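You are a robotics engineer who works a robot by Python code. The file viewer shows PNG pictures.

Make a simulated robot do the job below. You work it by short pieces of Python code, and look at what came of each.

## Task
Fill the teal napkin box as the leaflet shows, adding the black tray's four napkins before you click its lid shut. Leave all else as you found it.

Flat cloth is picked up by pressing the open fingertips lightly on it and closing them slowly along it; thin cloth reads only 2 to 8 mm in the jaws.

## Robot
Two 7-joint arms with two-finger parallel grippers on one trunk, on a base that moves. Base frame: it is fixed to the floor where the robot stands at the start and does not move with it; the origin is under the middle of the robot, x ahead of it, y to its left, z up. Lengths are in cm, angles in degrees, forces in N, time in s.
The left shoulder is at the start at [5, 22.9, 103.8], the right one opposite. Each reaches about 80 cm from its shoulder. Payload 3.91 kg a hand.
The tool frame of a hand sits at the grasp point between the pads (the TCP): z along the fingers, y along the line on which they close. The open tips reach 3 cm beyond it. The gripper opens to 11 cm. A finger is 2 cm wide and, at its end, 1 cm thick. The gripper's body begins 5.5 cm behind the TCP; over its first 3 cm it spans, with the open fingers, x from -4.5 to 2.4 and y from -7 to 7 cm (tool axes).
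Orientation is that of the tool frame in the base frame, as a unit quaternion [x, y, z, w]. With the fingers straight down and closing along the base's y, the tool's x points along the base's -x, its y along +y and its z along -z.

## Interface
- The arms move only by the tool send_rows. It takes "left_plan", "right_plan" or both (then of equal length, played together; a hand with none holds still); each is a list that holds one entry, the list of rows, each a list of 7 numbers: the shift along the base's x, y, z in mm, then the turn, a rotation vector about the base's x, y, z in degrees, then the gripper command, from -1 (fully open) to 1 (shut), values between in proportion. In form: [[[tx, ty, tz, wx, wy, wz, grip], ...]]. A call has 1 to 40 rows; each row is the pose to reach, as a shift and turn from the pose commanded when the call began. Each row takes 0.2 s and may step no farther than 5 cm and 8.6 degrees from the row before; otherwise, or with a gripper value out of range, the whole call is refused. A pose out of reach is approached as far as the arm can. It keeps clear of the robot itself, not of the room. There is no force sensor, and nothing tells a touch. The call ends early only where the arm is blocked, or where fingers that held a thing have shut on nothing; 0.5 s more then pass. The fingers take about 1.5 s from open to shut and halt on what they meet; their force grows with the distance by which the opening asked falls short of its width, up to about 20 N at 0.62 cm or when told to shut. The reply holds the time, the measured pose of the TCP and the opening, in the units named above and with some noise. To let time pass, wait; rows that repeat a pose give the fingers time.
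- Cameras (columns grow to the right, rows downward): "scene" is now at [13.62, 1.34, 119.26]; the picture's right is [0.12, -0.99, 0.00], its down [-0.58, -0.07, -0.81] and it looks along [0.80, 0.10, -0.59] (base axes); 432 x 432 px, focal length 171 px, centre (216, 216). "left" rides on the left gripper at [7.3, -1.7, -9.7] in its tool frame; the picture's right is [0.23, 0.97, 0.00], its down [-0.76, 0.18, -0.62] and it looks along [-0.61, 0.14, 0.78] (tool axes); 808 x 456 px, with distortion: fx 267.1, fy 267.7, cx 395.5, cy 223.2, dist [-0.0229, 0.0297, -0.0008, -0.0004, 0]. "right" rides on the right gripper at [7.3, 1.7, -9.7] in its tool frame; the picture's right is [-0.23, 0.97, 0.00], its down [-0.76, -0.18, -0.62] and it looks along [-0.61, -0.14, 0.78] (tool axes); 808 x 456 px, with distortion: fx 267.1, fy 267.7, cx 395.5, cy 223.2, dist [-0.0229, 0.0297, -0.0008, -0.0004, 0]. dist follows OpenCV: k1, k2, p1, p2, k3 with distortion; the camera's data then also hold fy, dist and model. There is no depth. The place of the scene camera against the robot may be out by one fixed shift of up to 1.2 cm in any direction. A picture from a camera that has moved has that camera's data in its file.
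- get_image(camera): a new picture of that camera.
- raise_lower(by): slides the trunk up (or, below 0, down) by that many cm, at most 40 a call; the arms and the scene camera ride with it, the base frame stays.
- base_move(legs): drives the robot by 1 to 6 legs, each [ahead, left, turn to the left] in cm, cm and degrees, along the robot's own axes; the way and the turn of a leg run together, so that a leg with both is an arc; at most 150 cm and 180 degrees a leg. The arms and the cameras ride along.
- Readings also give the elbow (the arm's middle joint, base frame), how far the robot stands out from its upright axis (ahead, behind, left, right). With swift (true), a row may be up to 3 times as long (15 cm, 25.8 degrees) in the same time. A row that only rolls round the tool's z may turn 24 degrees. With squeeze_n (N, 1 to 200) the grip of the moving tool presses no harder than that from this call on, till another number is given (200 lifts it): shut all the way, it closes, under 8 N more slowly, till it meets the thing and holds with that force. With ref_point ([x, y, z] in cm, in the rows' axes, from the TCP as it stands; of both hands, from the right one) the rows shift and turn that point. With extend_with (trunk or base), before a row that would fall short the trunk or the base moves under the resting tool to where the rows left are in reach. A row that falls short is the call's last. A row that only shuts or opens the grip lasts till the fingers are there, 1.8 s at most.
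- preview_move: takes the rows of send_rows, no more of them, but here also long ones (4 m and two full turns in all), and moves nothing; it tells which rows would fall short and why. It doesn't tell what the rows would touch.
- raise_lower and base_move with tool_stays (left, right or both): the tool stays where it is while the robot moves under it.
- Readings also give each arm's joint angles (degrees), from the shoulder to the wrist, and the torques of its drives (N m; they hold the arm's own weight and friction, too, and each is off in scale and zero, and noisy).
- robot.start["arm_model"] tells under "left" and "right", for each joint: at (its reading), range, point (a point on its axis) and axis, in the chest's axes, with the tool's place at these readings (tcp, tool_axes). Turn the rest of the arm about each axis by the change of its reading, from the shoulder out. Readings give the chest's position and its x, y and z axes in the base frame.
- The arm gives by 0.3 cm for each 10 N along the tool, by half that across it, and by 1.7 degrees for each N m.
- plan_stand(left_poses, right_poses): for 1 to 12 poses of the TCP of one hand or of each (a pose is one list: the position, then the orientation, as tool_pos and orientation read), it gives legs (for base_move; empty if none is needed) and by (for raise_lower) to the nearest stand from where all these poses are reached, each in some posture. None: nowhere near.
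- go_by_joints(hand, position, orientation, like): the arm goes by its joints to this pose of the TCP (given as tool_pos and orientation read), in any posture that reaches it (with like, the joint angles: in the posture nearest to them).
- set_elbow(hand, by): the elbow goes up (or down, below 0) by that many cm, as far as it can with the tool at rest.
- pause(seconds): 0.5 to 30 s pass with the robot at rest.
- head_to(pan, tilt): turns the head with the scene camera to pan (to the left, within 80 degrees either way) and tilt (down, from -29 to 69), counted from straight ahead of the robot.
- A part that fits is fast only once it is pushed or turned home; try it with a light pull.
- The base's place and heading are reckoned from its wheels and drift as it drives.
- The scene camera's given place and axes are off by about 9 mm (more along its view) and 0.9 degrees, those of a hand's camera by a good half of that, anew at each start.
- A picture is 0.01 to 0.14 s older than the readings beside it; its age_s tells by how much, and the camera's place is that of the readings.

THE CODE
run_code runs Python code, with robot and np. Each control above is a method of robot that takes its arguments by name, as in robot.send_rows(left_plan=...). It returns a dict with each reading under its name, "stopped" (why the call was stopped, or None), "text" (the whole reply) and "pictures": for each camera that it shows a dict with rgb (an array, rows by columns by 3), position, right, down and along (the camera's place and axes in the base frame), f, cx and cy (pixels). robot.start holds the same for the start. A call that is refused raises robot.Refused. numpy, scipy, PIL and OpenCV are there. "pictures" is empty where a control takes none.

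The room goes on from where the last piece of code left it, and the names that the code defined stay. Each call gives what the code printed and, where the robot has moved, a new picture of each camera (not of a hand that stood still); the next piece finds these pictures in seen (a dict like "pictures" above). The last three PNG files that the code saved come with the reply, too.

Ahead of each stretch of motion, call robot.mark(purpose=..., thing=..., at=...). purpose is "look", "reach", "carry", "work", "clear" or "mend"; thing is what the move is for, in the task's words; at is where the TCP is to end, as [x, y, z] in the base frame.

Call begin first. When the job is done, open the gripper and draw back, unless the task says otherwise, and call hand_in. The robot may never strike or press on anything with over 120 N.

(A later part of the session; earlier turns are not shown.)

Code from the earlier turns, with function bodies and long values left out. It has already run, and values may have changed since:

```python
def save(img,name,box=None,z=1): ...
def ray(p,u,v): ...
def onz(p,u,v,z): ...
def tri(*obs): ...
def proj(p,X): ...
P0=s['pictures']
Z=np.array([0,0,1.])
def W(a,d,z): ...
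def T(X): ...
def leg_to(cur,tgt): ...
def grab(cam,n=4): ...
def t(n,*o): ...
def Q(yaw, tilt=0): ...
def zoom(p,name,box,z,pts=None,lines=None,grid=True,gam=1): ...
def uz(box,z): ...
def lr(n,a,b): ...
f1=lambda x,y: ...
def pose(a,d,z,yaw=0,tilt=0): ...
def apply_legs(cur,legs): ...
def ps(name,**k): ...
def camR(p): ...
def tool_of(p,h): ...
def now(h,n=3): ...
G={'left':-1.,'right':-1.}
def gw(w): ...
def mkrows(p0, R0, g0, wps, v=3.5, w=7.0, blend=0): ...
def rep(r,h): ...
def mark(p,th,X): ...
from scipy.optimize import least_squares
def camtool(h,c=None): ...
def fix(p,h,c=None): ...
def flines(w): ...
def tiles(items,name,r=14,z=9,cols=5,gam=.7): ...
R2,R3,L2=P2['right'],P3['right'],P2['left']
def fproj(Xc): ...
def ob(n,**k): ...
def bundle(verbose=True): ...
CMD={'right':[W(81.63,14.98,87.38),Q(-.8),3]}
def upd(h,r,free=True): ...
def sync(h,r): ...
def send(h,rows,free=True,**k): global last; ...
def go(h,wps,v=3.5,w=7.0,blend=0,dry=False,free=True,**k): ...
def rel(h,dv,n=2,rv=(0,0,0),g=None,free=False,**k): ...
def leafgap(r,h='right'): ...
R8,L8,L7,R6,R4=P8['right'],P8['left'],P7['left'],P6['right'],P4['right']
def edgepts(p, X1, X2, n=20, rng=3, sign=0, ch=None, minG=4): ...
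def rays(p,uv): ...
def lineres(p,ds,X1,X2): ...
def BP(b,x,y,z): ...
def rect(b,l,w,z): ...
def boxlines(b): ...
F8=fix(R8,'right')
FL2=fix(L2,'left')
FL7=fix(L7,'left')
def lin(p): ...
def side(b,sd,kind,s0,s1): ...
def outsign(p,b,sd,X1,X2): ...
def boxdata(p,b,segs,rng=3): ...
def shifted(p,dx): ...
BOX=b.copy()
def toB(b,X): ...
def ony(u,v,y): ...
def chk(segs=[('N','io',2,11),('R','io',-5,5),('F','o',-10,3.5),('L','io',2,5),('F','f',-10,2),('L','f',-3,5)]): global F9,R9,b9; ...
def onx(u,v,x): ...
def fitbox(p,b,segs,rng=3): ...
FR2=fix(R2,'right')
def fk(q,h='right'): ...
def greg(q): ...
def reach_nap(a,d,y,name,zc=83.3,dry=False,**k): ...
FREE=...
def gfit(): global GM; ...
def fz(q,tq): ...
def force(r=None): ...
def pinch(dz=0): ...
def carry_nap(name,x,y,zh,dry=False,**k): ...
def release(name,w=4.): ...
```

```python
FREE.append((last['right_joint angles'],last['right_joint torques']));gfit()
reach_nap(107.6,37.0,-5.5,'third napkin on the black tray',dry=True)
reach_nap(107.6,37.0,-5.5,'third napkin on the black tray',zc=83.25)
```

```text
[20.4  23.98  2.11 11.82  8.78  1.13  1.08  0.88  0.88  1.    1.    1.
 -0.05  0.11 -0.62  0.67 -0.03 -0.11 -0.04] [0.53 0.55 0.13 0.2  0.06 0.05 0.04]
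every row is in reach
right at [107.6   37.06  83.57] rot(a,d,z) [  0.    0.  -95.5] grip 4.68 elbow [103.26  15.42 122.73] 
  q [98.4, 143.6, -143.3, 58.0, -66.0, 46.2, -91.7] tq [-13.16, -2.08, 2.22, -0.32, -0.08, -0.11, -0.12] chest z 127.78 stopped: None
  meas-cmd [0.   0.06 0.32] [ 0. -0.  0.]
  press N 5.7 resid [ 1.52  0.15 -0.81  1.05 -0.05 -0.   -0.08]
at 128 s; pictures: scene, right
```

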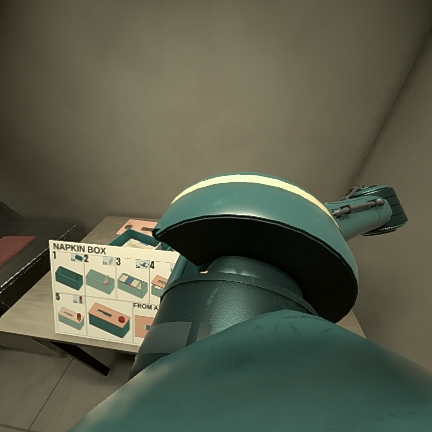

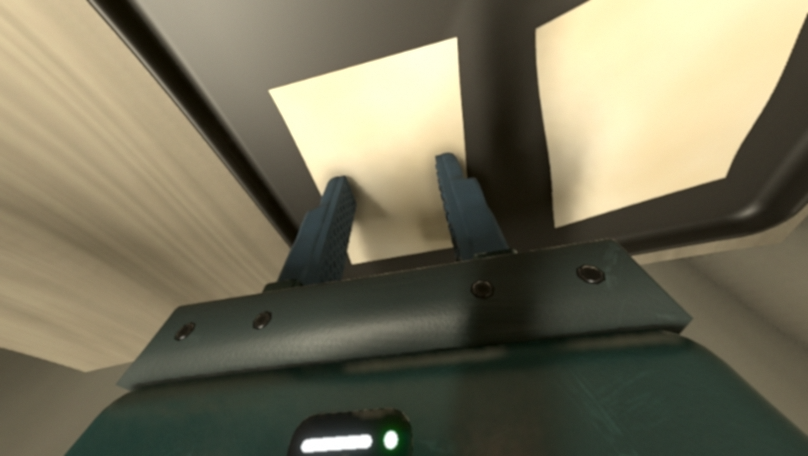

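```python
Fq=fix(seen['right'],'right'); print([T(onz(Fq,u,v,80.45))[:2] for u,v in[(535,29),(555,227),(727,177)]])
pinch()
```

```text
[array([103.3,  44.4]), array([114.1 ,  45.52]), array([113.29,  53.64])]
right at [107.74  37.05  83.58] rot(a,d,z) [  0.46   0.1  -95.55] grip 0.23 elbow [103.23  15.17 122.59] 
  q [98.0, 143.6, -143.4, 58.6, -66.2, 45.7, -91.0] tq [-13.12, -2.13, 2.38, -0.36, 0.04, -0.02, -0.06] chest z 127.77 stopped: None
  meas-cmd [0.14 0.05 0.33] [ 0.33 -0.24 -0.05]
  press N 5.1 resid [ 1.56  0.   -0.63  1.02  0.08  0.09 -0.02]
at 133 s; pictures: scene, right
```

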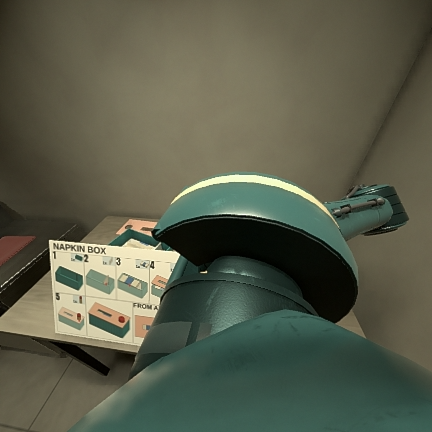

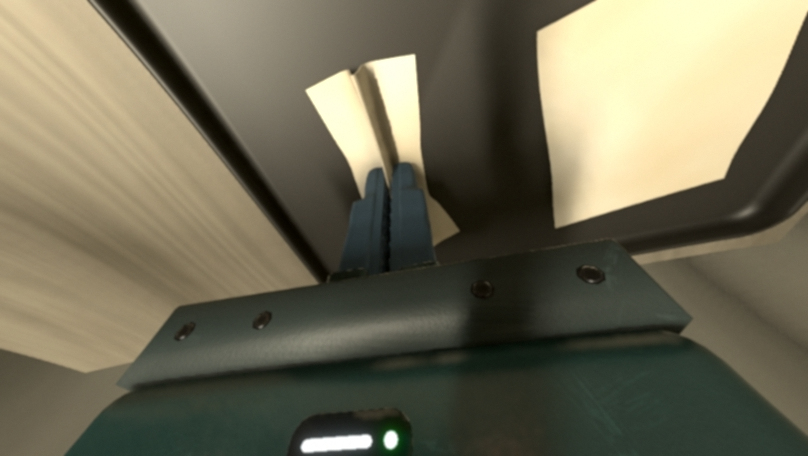

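```python
carry_nap('third napkin',-4.3,-.2,88.9,dry=True)
carry_nap('third napkin',-4.3,-.2,88.9)
```

```text
32 every row is in reach
right at [35.07 31.98 88.86] rot(a,d,z) [   0.12   -0.05 -107.71] grip 0.23 elbow [ 62.27  21.01 113.52] 
  q [46.5, 46.1, -37.2, 43.8, -122.6, 81.4, -0.8] tq [17.66, 9.7, 3.15, 3.25, -0.1, -0.06, 0.0] chest z 127.74 stopped: None
  meas-cmd [ 0.05  0.07 -0.04] [ 0.03 -0.11  0.14]
shoulder [ 77.69  -1.91 127.74] reach 58.0 axis gaps upper/fore 9.3 9.3
  press N -0.4 resid [ 0.7  -0.23  0.1  -0.38 -0.06  0.04  0.04]
at 140 s; pictures: scene, right
```

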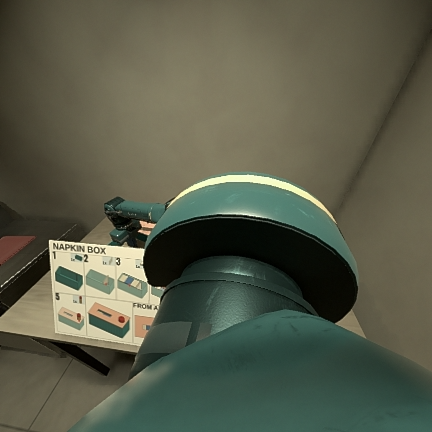

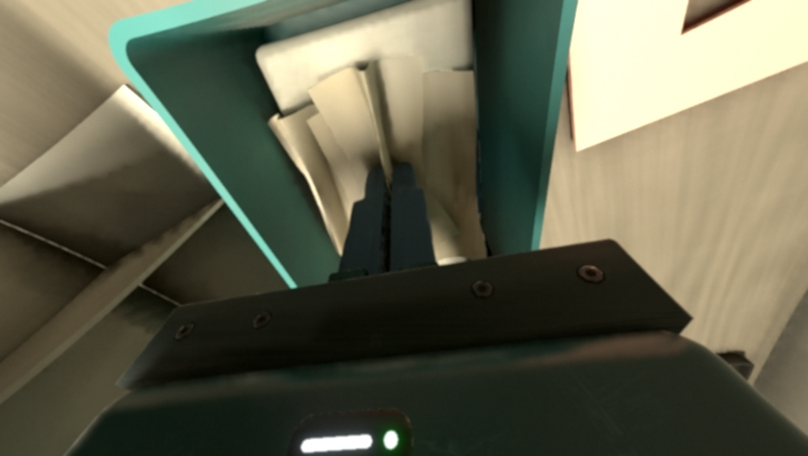

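```python
release('third napkin')
zoom(grab('right',1),'a.png',(200,0,560,290),3.3,gam=1.3)
go('right',[(W(70,38,100),),(W(107.6,48.7,101.5),Q(5.8-90))],blend=1,dry=True)
```

```text
right at [34.93 31.86 96.91] rot(a,d,z) [   0.      0.   -107.81] grip 4.74 elbow [ 63.8   23.36 116.24] 
  q [49.9, 52.1, -36.4, 55.2, -120.4, 91.8, 4.0] tq [17.4, 9.07, 3.96, 2.97, 0.01, -0.03, -0.13] chest z 127.74 stopped: None
  meas-cmd [-0.08 -0.04 -0.09] [-0.   -0.    0.04]
23 every row is in reach
at 142 s; pictures: scene, right, a.png
```

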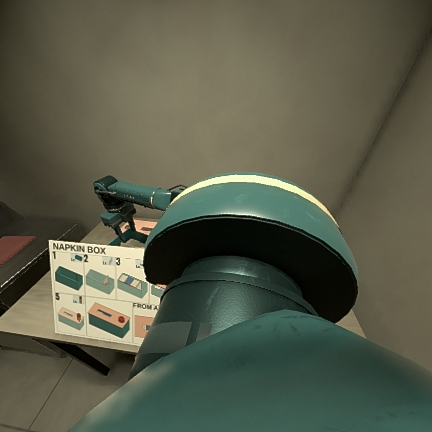

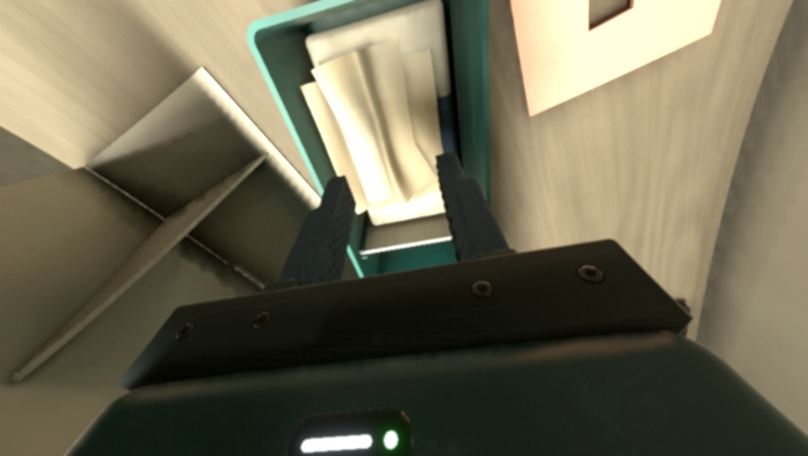

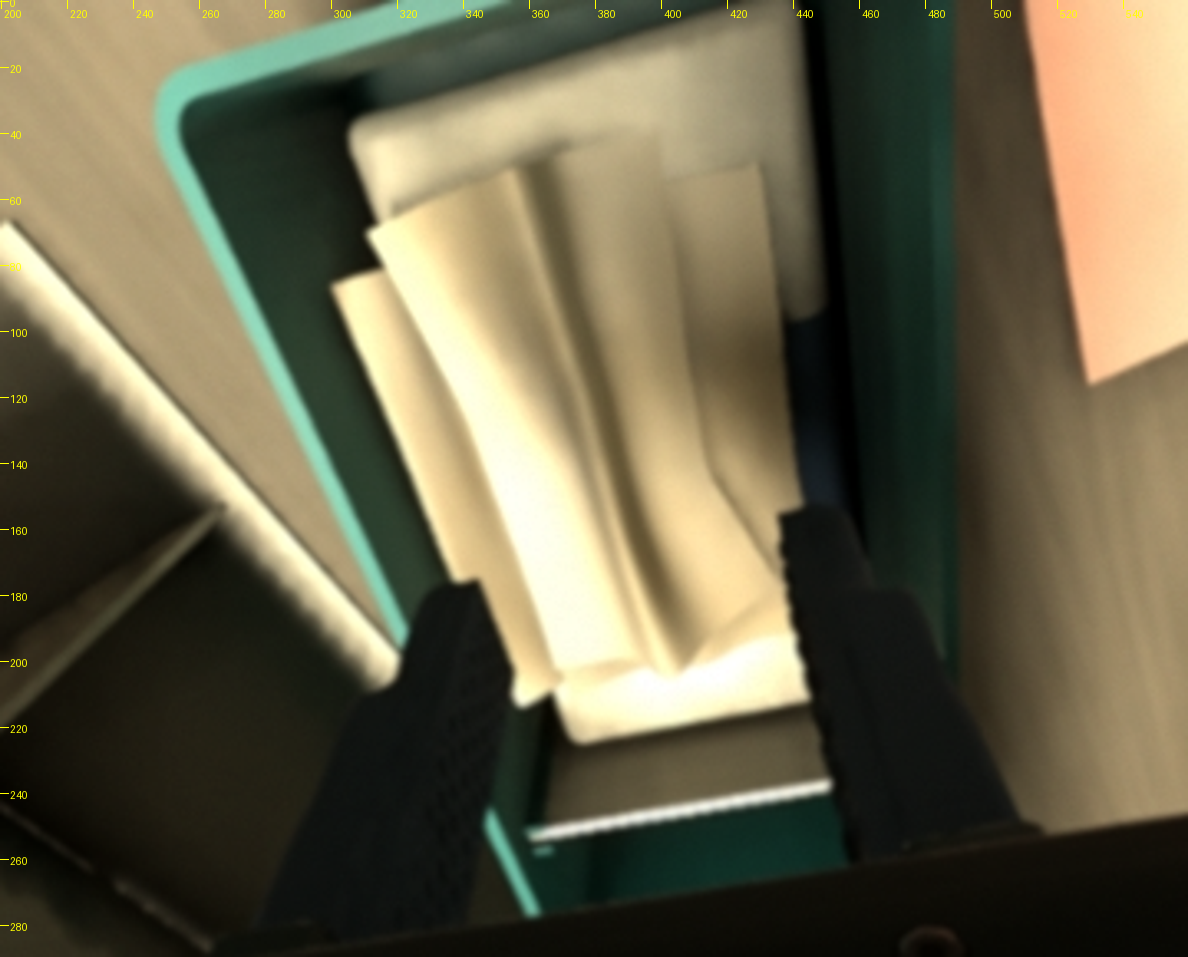

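```python
FREE.append((last['right_joint angles'],last['right_joint torques']))
mark('reach','fourth napkin on the black tray',W(107.8,48.8,83.3))
go('right',[(W(70,38,100),),(W(107.8,48.8,101),Q(5.8-90))],blend=1); leafgap(last)
FREE.append((last['right_joint angles'],last['right_joint torques']));gfit()
assert not last['stopped'] and last['right_elbow'][2]>118
r=robot.raise_lower(by=-15); rep(r,'right'); CMD['right'][0]=CMD['right'][0]-15*Z; CMD['right'][2]=1; upd('right',r); last=r; force()
```

```text
right at [107.79  48.77 100.83] rot(a,d,z) [  0.16   0.07 -83.83] grip 4.74 elbow [ 97.57  22.12 128.96] 
  q [81.3, 126.8, -132.9, 34.1, -43.2, 69.2, -114.9] tq [-13.2, 4.09, 2.15, -3.07, -0.1, -0.16, -0.02] chest z 127.8 stopped: None
  meas-cmd [-0.01 -0.03 -0.17] [ 0.15 -0.05  0.37]
shoulder [ 77.69  -1.9  127.8 ] reach 59.4 axis gaps upper/fore 29.9 40.2
[19.47 24.1   0.41 12.62  8.65  1.16  1.09  0.85  0.84  1.    1.    1.
 -0.28  0.22 -0.43  0.66 -0.03 -0.1  -0.04] [0.52 0.58 0.14 0.21 0.06 0.05 0.04]
right at [107.91  48.67  85.95] rot(a,d,z) [  0.09   0.23 -84.19] grip 4.74 elbow [ 97.59  22.   114.05] 
  q [81.4, 127.1, -131.7, 34.0, -44.4, 69.8, -114.5] tq [-12.03, 2.71, 1.96, -3.27, -0.09, -0.14, -0.06] chest z 112.58 stopped: None
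  meas-cmd [ 0.11 -0.13 -0.03] [ 0.18  0.11 -0.05]
  press N 0.2 resid [ 0.7  -0.56  0.08 -0.21 -0.06 -0.03 -0.02]
at 150 s; pictures: scene, right, left
```

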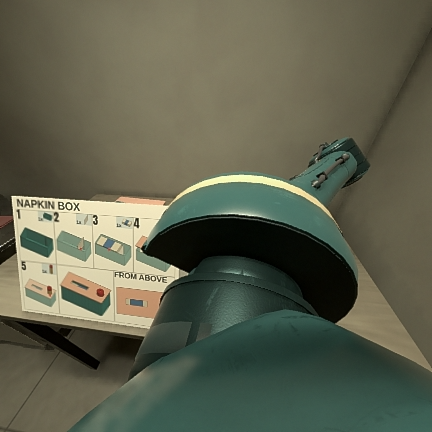

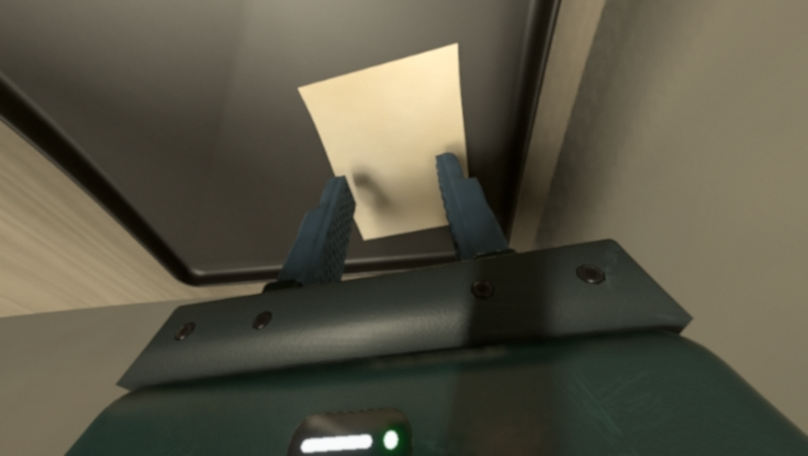

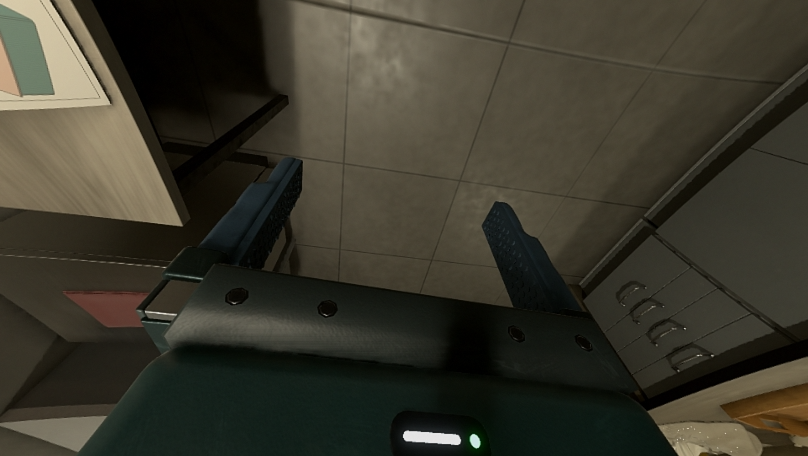

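```python
go('right',[(W(107.9,48.9,84.2),),(W(107.9,48.9,83.25),)],v=.8,free=False);force()
```

```text
right at [107.9   48.8   83.56] rot(a,d,z) [  0.05   0.12 -84.19] grip 4.75 elbow [ 97.3   22.14 110.74] 
  q [92.3, 127.1, -129.3, 28.8, -56.6, 71.6, -114.2] tq [-9.94, -1.71, 1.72, -1.65, 0.01, -0.26, -0.12] chest z 112.84 stopped: None
  meas-cmd [-0.   -0.1   0.31] [-0.01  0.   -0.02]
  press N 5.8 resid [ 2.5  -1.01 -0.35  0.75  0.04 -0.15 -0.08]
at 151 s; pictures: scene, right
```

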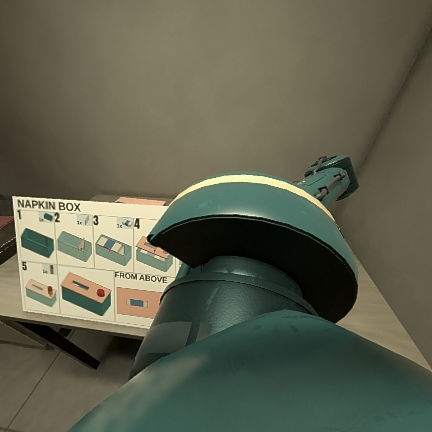

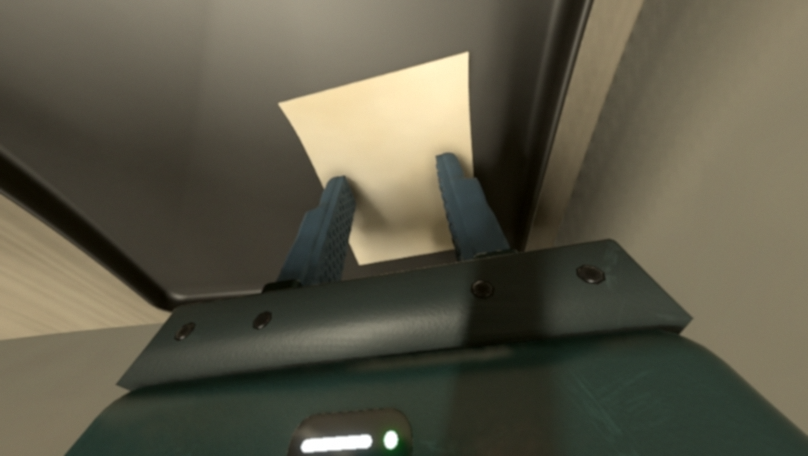

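```python
pinch()
```

```text
right at [108.08  48.87  83.47] rot(a,d,z) [  0.09   0.23 -84.19] grip 0.18 elbow [ 97.42  22.21 111.07] 
  q [92.6, 126.9, -129.4, 28.3, -56.7, 71.7, -114.4] tq [-10.4, -0.23, 1.62, -1.27, -0.03, -0.1, -0.03] chest z 112.82 stopped: None
  meas-cmd [ 0.18 -0.03  0.22] [ 0.09  0.05 -0.02]
  press N 6.6 resid [ 2.07  0.45 -0.43  1.2   0.    0.01  0.01]
at 156 s; pictures: scene, right
```

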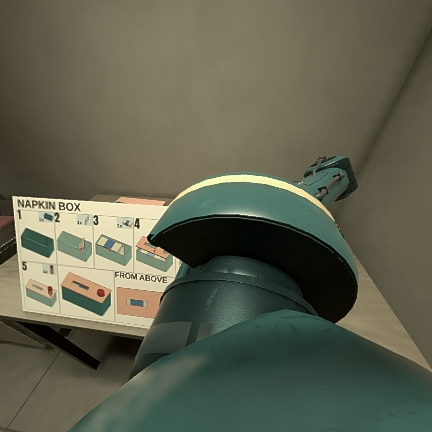

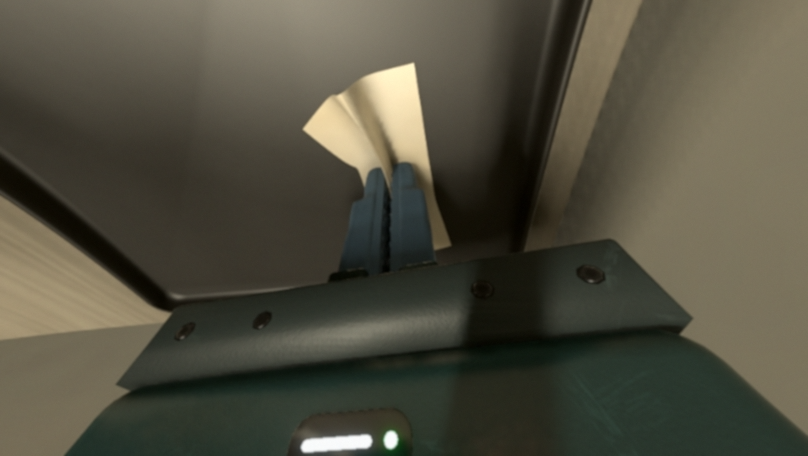

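```python
mark('carry','fourth napkin',BP(BOX,-3.8,.8,89.1))
r=robot.raise_lower(by=15); rep(r,'right'); CMD['right'][0]=CMD['right'][0]+15*Z; CMD['right'][2]=1; upd('right',r)
assert r['right_grip_width']>.1
go('right',[(W(85,42,99.5),),(BP(BOX,0,1.8,99),Q(BOX[2]-90)),(BP(BOX,-3.8,.8,96.5),)],v=3.2,blend=.8); leafgap(last)
```

```text
right at [108.05  48.9   98.34] rot(a,d,z) [  0.05   0.12 -84.05] grip 0.18 elbow [ 97.4   22.01 125.57] 
  q [93.7, 127.2, -128.4, 28.4, -58.8, 71.9, -114.1] tq [-13.37, -0.45, 2.71, -1.91, 0.09, -0.01, -0.04] chest z 127.88 stopped: None
  meas-cmd [ 0.15 -0.    0.09] [-0.01  0.    0.12]
right at [35.65 32.77 96.39] rot(a,d,z) [  -0.17   -0.07 -107.71] grip 0.18 elbow [ 64.54  24.83 119.97] 
  q [60.7, 59.0, -63.7, 55.1, -102.2, 82.2, 6.3] tq [17.0, 7.38, 4.15, 1.57, -0.1, -0.16, -0.05] chest z 127.86 stopped: None
  meas-cmd [-0.15  0.07 -0.11] [-0.14  0.08  0.14]
shoulder [ 77.7   -1.91 127.86] reach 55.9 axis gaps upper/fore 16.0 16.8
at 163 s; pictures: scene, right, left
```

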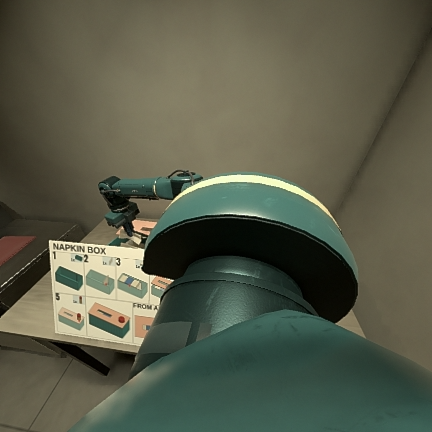

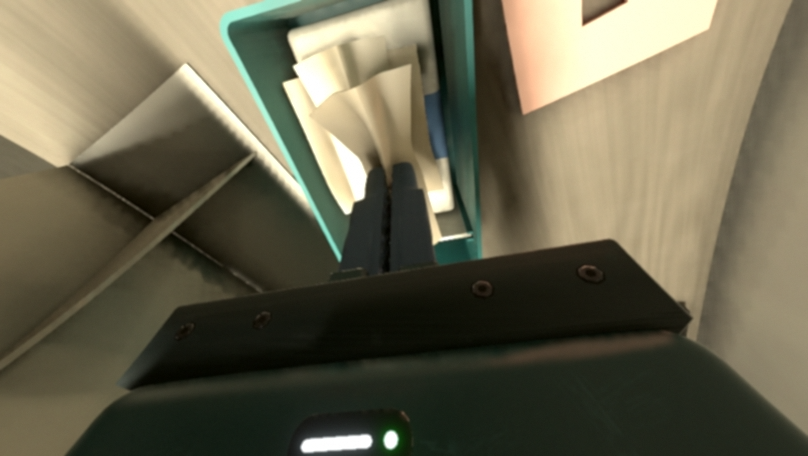

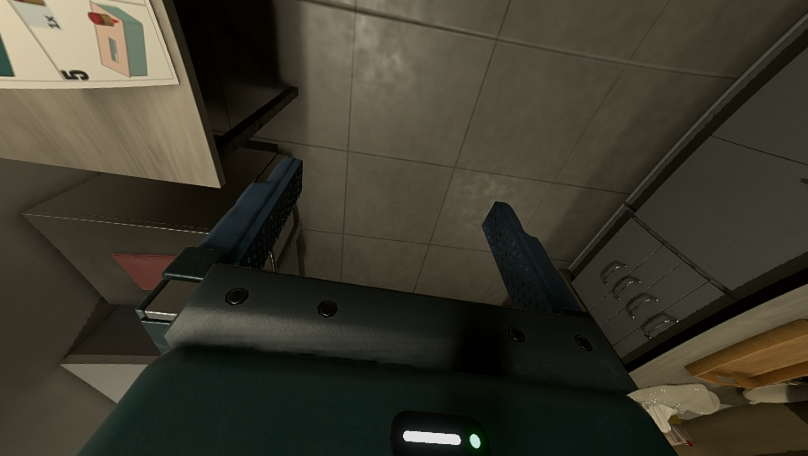

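```python
go('right',[(BP(BOX,-3.8,.6,89.0),)],v=1.7,free=False);force()
R30=grab('right',1)
release('fourth napkin')
R31=grab('right',2)
zoom(R31,'a.png',(200,0,560,290),3.3,gam=1.3)
```

```text
right at [35.78 32.37 89.05] rot(a,d,z) [  -0.17   -0.07 -107.71] grip 0.18 elbow [ 62.97  22.98 116.79] 
  q [55.0, 53.1, -64.7, 46.1, -102.0, 73.5, 2.8] tq [16.3, 8.67, 3.54, 1.69, -0.02, -0.14, -0.03] chest z 127.86 stopped: None
  meas-cmd [ 0.04 -0.14  0.05] [-0.09  0.06  0.09]
  press N 0.8 resid [-0.31 -0.1  -0.23  0.04  0.01 -0.04  0.01]
right at [35.96 32.4  97.06] rot(a,d,z) [  -0.3    -0.02 -107.71] grip 4.72 elbow [ 64.85  25.58 120.33] 
  q [60.6, 60.0, -63.5, 57.4, -102.1, 82.6, 7.5] tq [15.63, 7.01, 4.5, 1.44, 0.07, -0.04, -0.12] chest z 127.86 stopped: None
  meas-cmd [ 0.22 -0.11  0.06] [-0.12  0.17  0.09]
at 168 s; pictures: scene, right, a.png
```

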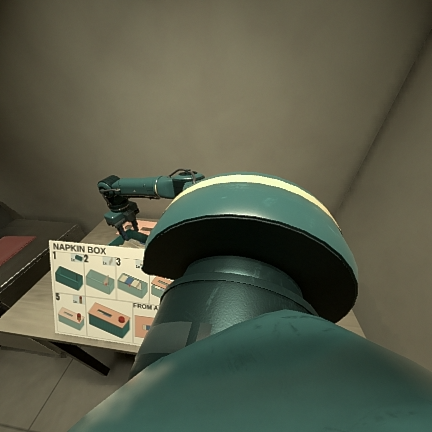

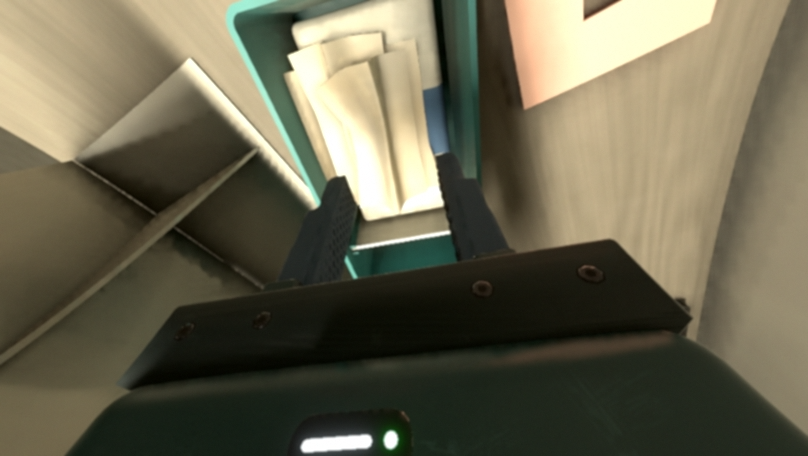

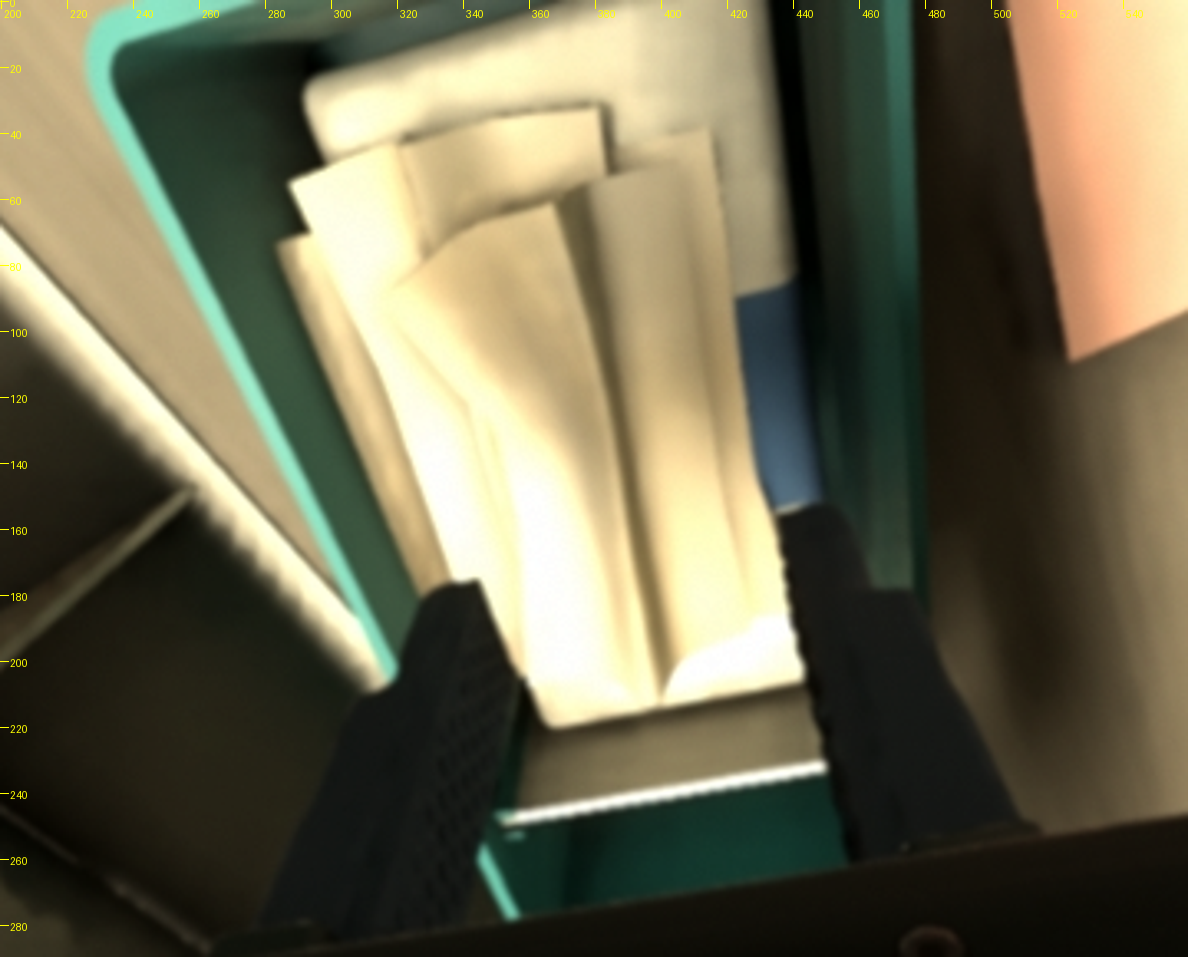

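```python
# lid: a,d,yaw(x toward hole),L,W,top z,slot x0,slot x1,slot w,hole x,hole r
LID=np.array([29.9,50.05,176,25.1,12.7,81.1,-8.0,1.7,2.65,9.2,2.15])
def lidseg(l,k,f0=0,f1=1):
    L_,W_,z=l[3]/2,l[4]/2,l[5]; w=l[8]/2
    P={'+y':((-L_,W_),(L_,W_)),'+x':((L_,W_),(L_,-W_)),'-y':((L_,-W_),(-L_,-W_)),'-x':((-L_,-W_),(-L_,W_)),
       's+y':((l[7],w),(l[6],w)),'s+x':((l[7],-w),(l[7],w)),'s-y':((l[6],-w),(l[7],-w)),'s-x':((l[6],w),(l[6],-w))}
    if k[0]=='h':
        t_=np.radians(float(k[1:])); c=np.array([l[9]+l[10]*np.cos(t_),l[10]*np.sin(t_)]); e=np.array([-np.sin(t_),np.cos(t_)])*.08; a,b_=c-e,c+e
    else: a,b_=map(np.array,P[k])
    return BP(l,*(a+(b_-a)*f0),z),BP(l,*(a+(b_-a)*f1),z)
KS=['+y','+x','-y','-x','s+y','s+x','s-y','s-x']; HS=['h%d'%a for a in range(0,360,30)]
def lidlines(l): return [lidseg(l,k) for k in KS]+[[BP(l,l[9]+l[10]*np.cos(t_),l[10]*np.sin(t_),l[5]) for t_ in np.linspace(0,2*np.pi,25)]]
def liddata(p,l,ks,rng=3):
    out=[];pl=lin(p)
    for k in ks:
        k,f0,f1=(k,.08,.92) if isinstance(k,str) else k
        if k in('s+x','s-x'): f0,f1=.25,.75
        X1,X2=lidseg(l,k,f0,f1); uv=edgepts(pl,X1,X2,n=max(2,int(np.linalg.norm(X2-X1)*1.5)),rng=rng,sign=1,ch=(1,0,0),minG=6)
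        out.append((p,k,rays(p,uv)))
    return out
vs=[(F8,[('+y',.7,.95),'+x','-y',('-x',.05,.6)]+KS[4:]+HS),(FL2,[('+y',.05,.4),('+y',.72,.95)]+KS[1:]+HS),(FR2,[('+y',.05,.35),'+x',('-y',.05,.85),('-x',.3,.9)]+KS[4:]+HS),(fix(R6,'right'),['-x',('-y',.6,.95),'s-x']),(FL7,[('-x',.05,.9),('-y',.7,.95),'s-x'])]
l=LID.copy()
for it in range(3):
    dat=[liddata(p,l,ks) for p,ks in vs]
    def res(x,show=False):
        out=[x[11:]/.1*.5]
        for j,dd in enumerate(dat):
            for p,k,ds in dd:
                e=lineres(shifted(p,x[11+3*j:14+3*j]),ds,*lidseg(x,k)); out.append(e*.5)
                if show and len(e) and k[0]!='h': print(j,k,len(e),e.mean().round(2),e.std().round(2),end=' | ')
        return np.concatenate(out)
    sol=least_squares(res,np.r_[l,np.zeros(15)],loss='soft_l1',f_scale=.3); l=sol.x[:11]
print(sol.x);res(sol.x,True);LID=l.copy()
zoom(F8,'a.png',(460,70,770,270),4.5,lines=lidlines(l),gam=.7)
zoom(fix(R3,'right'),'b.png',(670,230,808,320),10,gam=.55,lines=[rect(l,l[3],l[4],l[5]),rect(l,l[3],l[4],l[5]-.4),rect(l,24.1,11.5,79.87)])
zoom(P0['scene'],'c.png',(180,165,220,195),30,gam=.7)
```

```text
[ 29.86  50.01 175.55  25.34  12.76  81.1   -8.13   1.63   2.72   9.22
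   2.01   0.03   0.02  -0.02  -0.03  -0.08   0.02   0.09  -0.02  -0.05
  -0.05   0.02   0.05  -0.01   0.03   0.  ]
0 +y 6 -0.16 0.08 | 0 +x 16 -0.04 0.06 | 0 -y 31 -0.1 0.08 | 0 -x 10 -0.04 0.07 | 0 s+y 12 -0.03 0.04 | 0 s+x 2 -0.07 0.02 | 0 s-y 12 -0.3 0.08 | 0 s-x 2 -0.14 0.04 | 1 +y 13 0.14 0.04 | 1 +y 8 0.15 0.04 | 1 +x 16 0.11 0.04 | 1 -y 31 0.08 0.06 | 1 -x 16 0.13 0.06 | 1 s+y 12 0.18 0.06 | 1 s+x 2 0.11 0.03 | 1 s-y 12 0.21 0.06 | 1 s-x 2 0.07 0.03 | 2 +y 11 0.07 0.04 | 2 +x 16 -0.09 0.02 | 2 -y 30 -0.07 0.08 | 2 -x 11 -0.03 0.04 | 2 s+y 12 0.1 0.05 | 2 s+x 2 -0.0 0.02 | 2 s-y 12 -0.08 0.05 | 2 s-x 2 -0.15 0.07 | 3 -x 16 -0.09 0.02 | 3 -y 13 -0.05 0.04 | 3 s-x 2 0.13 0.0 | 4 -x 16 -0.02 0.07 | 4 -y 9 0.03 0.03 | 4 s-x 2 0.21 0.0 |
at 168 s; pictures: a.png, b.png, c.png
```

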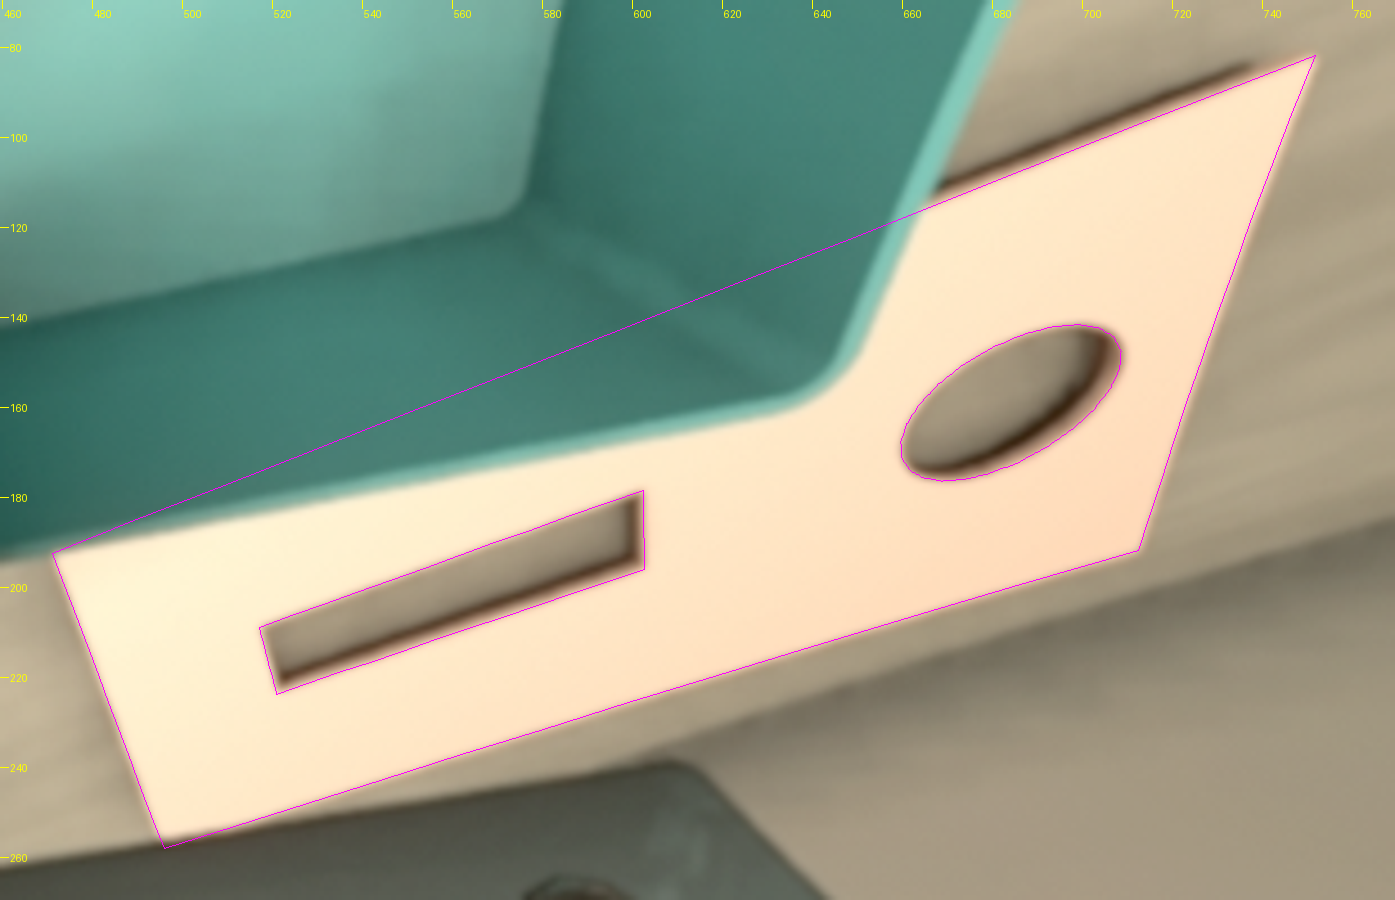

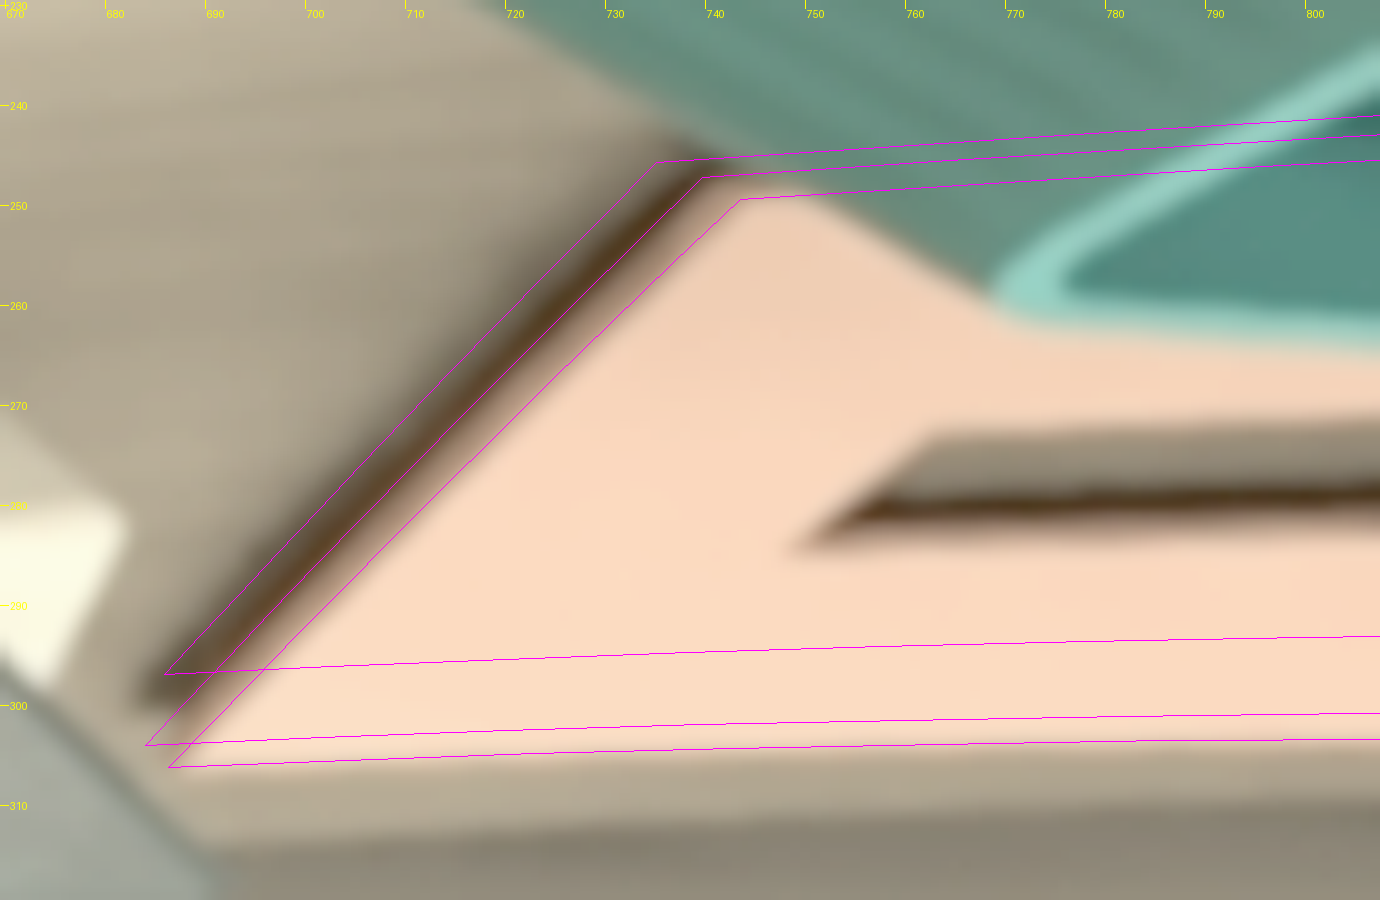

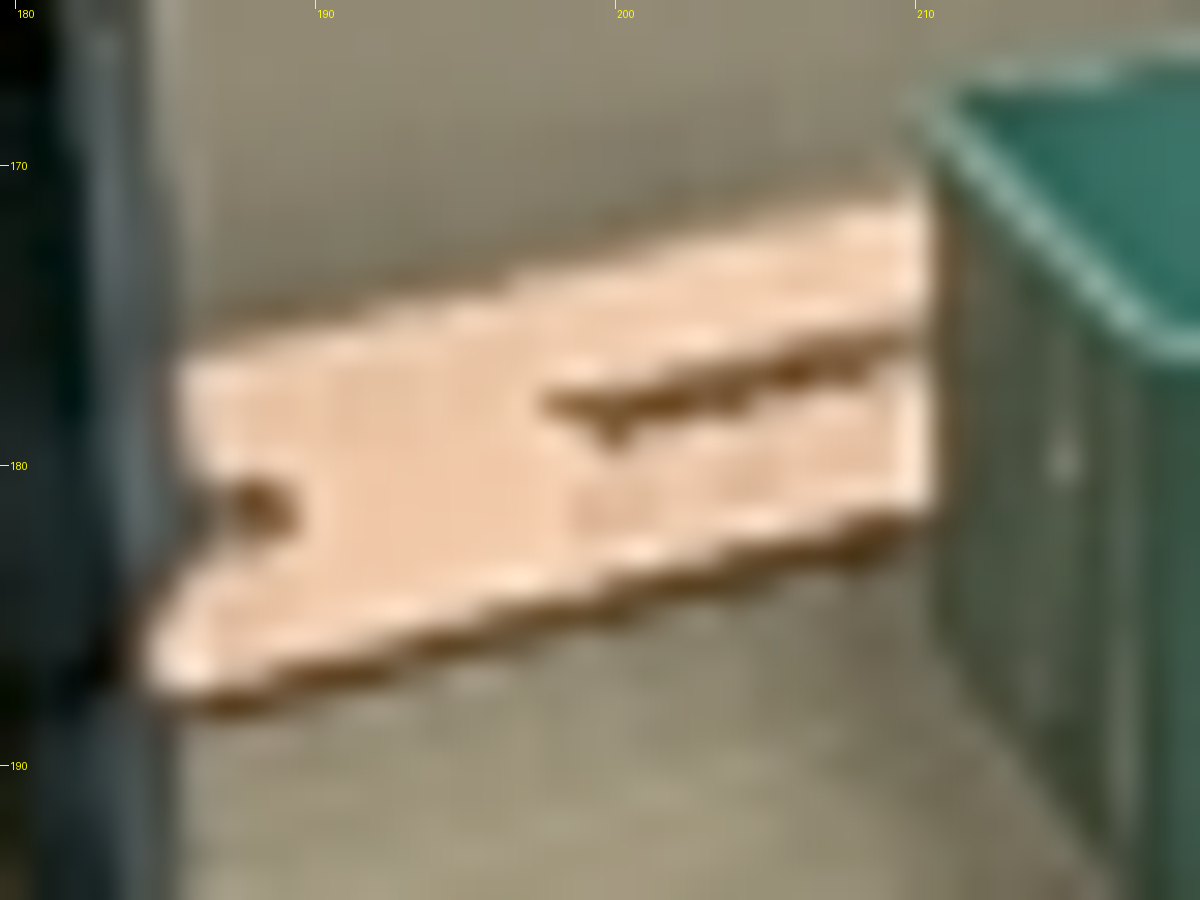

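```python
GY=(LID[4]/2+LID[8]/2)/2
mark('reach','lid',BP(LID,0,GY-.35,83.2))
base=last['robot x, y, heading']; g=W(52,-25.2,0)
r=robot.base_move(legs=[leg_to(base,[g[0],g[1],43.7+86])],tool_stays='right'); rep(r,'right'); sync('right',r); last=r
base=r['robot x, y, heading']; print(T([base[0],base[1],0]),base[2]-43.7); leafgap(r)
R32=grab('right',2);F32=fix(R32,'right')
sgB=[('N','io',-11,-.5),('F','io',-10,-3),('L','io',-5,-3.6),('F','o',-3,-1),('N','io',5,8)]
b32,dz=fitbox(F32,BOX,sgB,rng=4)
zoom(F32,'a.png',(150,0,650,290),2.8,lines=boxlines(b32)[:2]+lidlines(LID),gam=.9)
wp=[(W(33,40,99),Q(-190),gw(5.5)),(BP(LID,0,GY-.35,95),Q(LID[2]-450),gw(6.6)),(BP(LID,0,GY-.35,88),)]
go('right',wp+[(BP(LID,0,GY-.35,83),)],dry=True)
```

```text
right at [36.69 32.47 96.87] rot(a,d,z) [  -0.12    0.05 -107.97] grip 4.72 elbow [ 58.07  27.   136.44] 
  q [39.7, 114.0, -82.6, 110.0, -83.2, 46.6, 8.3] tq [1.27, 14.02, 3.99, -0.17, -0.02, -0.14, -0.06] chest z 127.91 stopped: None
[ 52.24 -24.89   0.  ] 85.89999999999999
shoulder [ 49.33  -1.57 127.92] reach 38.3 axis gaps upper/fore 25.6 19.6
box [ 39.12  30.63 -17.82] cam dz 0.06 rms 0.1 56
29 every row is in reach
at 174 s; pictures: scene, right, left, a.png
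```

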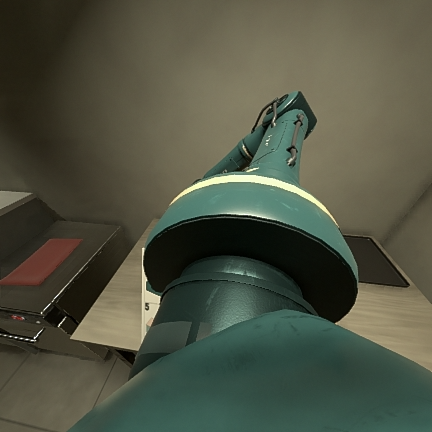

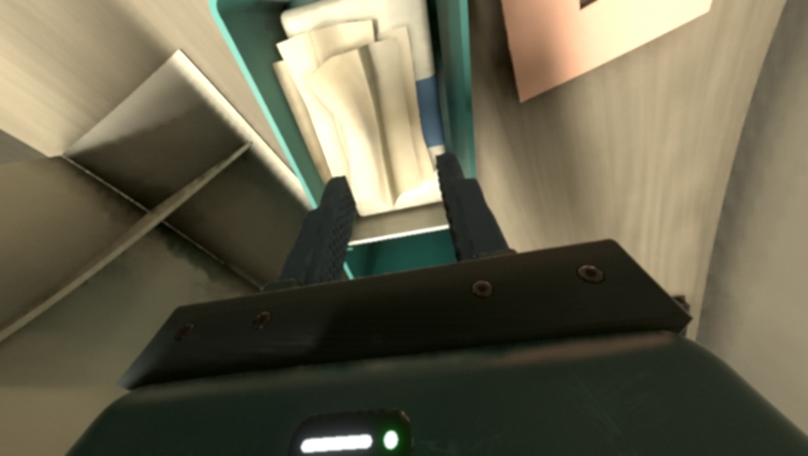

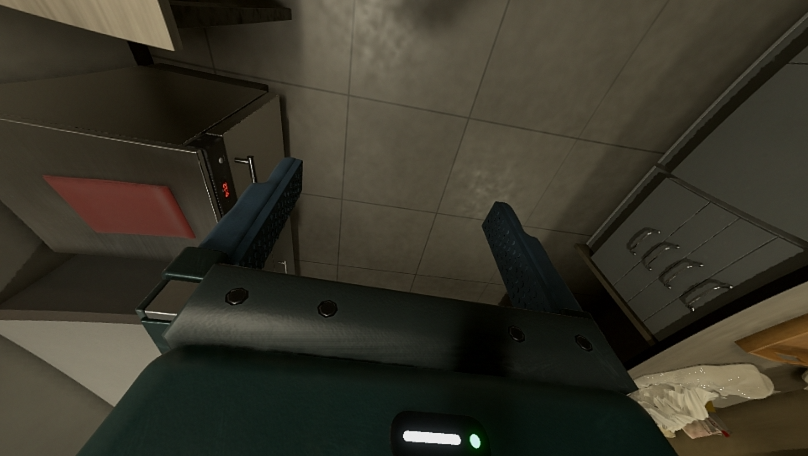

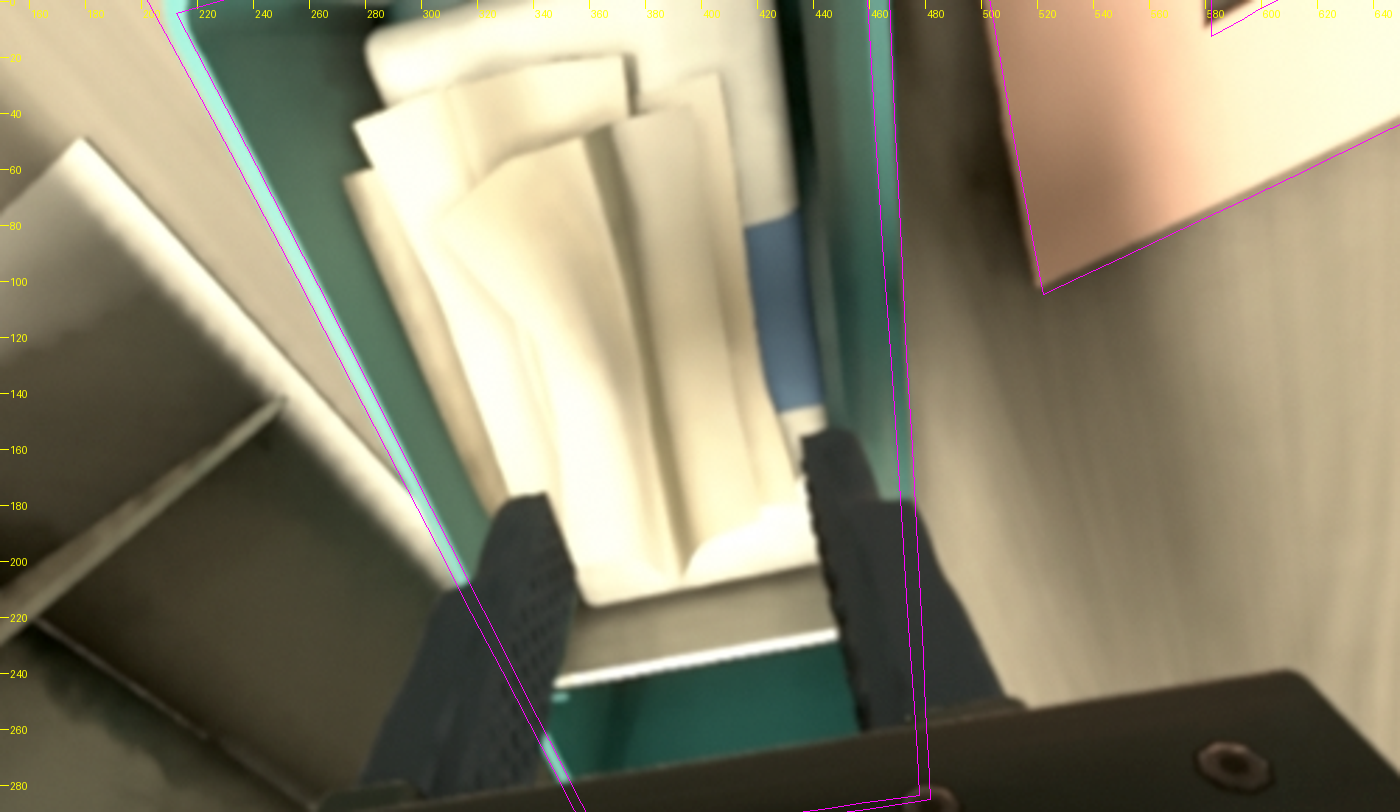

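```python
LID[:2]+=[-.2,-.17]
wp=[(W(33,40,99),Q(-190),gw(5.5)),(BP(LID,0,GY-.35,95),Q(LID[2]-450),gw(6.6))]
go('right',wp,w=8.3,blend=2); leafgap(last)
def fitlid(p,l,ks,rng=4,zprior=3):
    l=l.copy(); l0=l.copy()
    for it in range(3):
        dd=liddata(p,l,ks,rng)
        def res(x):
            q=l.copy(); q[[0,1,2,5]]=x
            return np.concatenate([lineres(p,ds,*lidseg(q,k)) for _,k,ds in dd]+[(x-l0[[0,1,2,5]])*[.3,.3,.3,zprior]])
        sol=least_squares(res,l[[0,1,2,5]],loss='soft_l1',f_scale=.4); l[[0,1,2,5]]=sol.x
    print('lid',sol.x,'rms',np.sqrt(np.mean(sol.fun**2)).round(2),len(sol.fun)); return l
R33=grab('right',2);F33=fix(R33,'right')
l33=fitlid(F33,LID,KS+HS)
zoom(F33,'a.png',(100,0,808,290),2,lines=boxlines(b32)[:2]+lidlines(l33),gam=.9)
```

```text
right at [29.32 46.43 94.96] rot(a,d,z) [ 0.23 -0.09 85.63] grip 6.52 elbow [ 50.05  29.98 127.38] 
  q [32.7, 91.3, -64.4, 64.4, -74.2, 62.2, 149.7] tq [5.49, 17.82, 3.97, -0.62, -0.03, -0.12, -0.12] chest z 127.94 stopped: None
  meas-cmd [-0.07  0.1  -0.04] [0.21 0.08 0.08]
shoulder [ 49.29  -1.54 127.94] reach 53.7 axis gaps upper/fore 21.4 25.6
lid [ 29.65  50.26 175.53  81.04] rms 0.27 117
at 179 s; pictures: scene, right, a.png
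```

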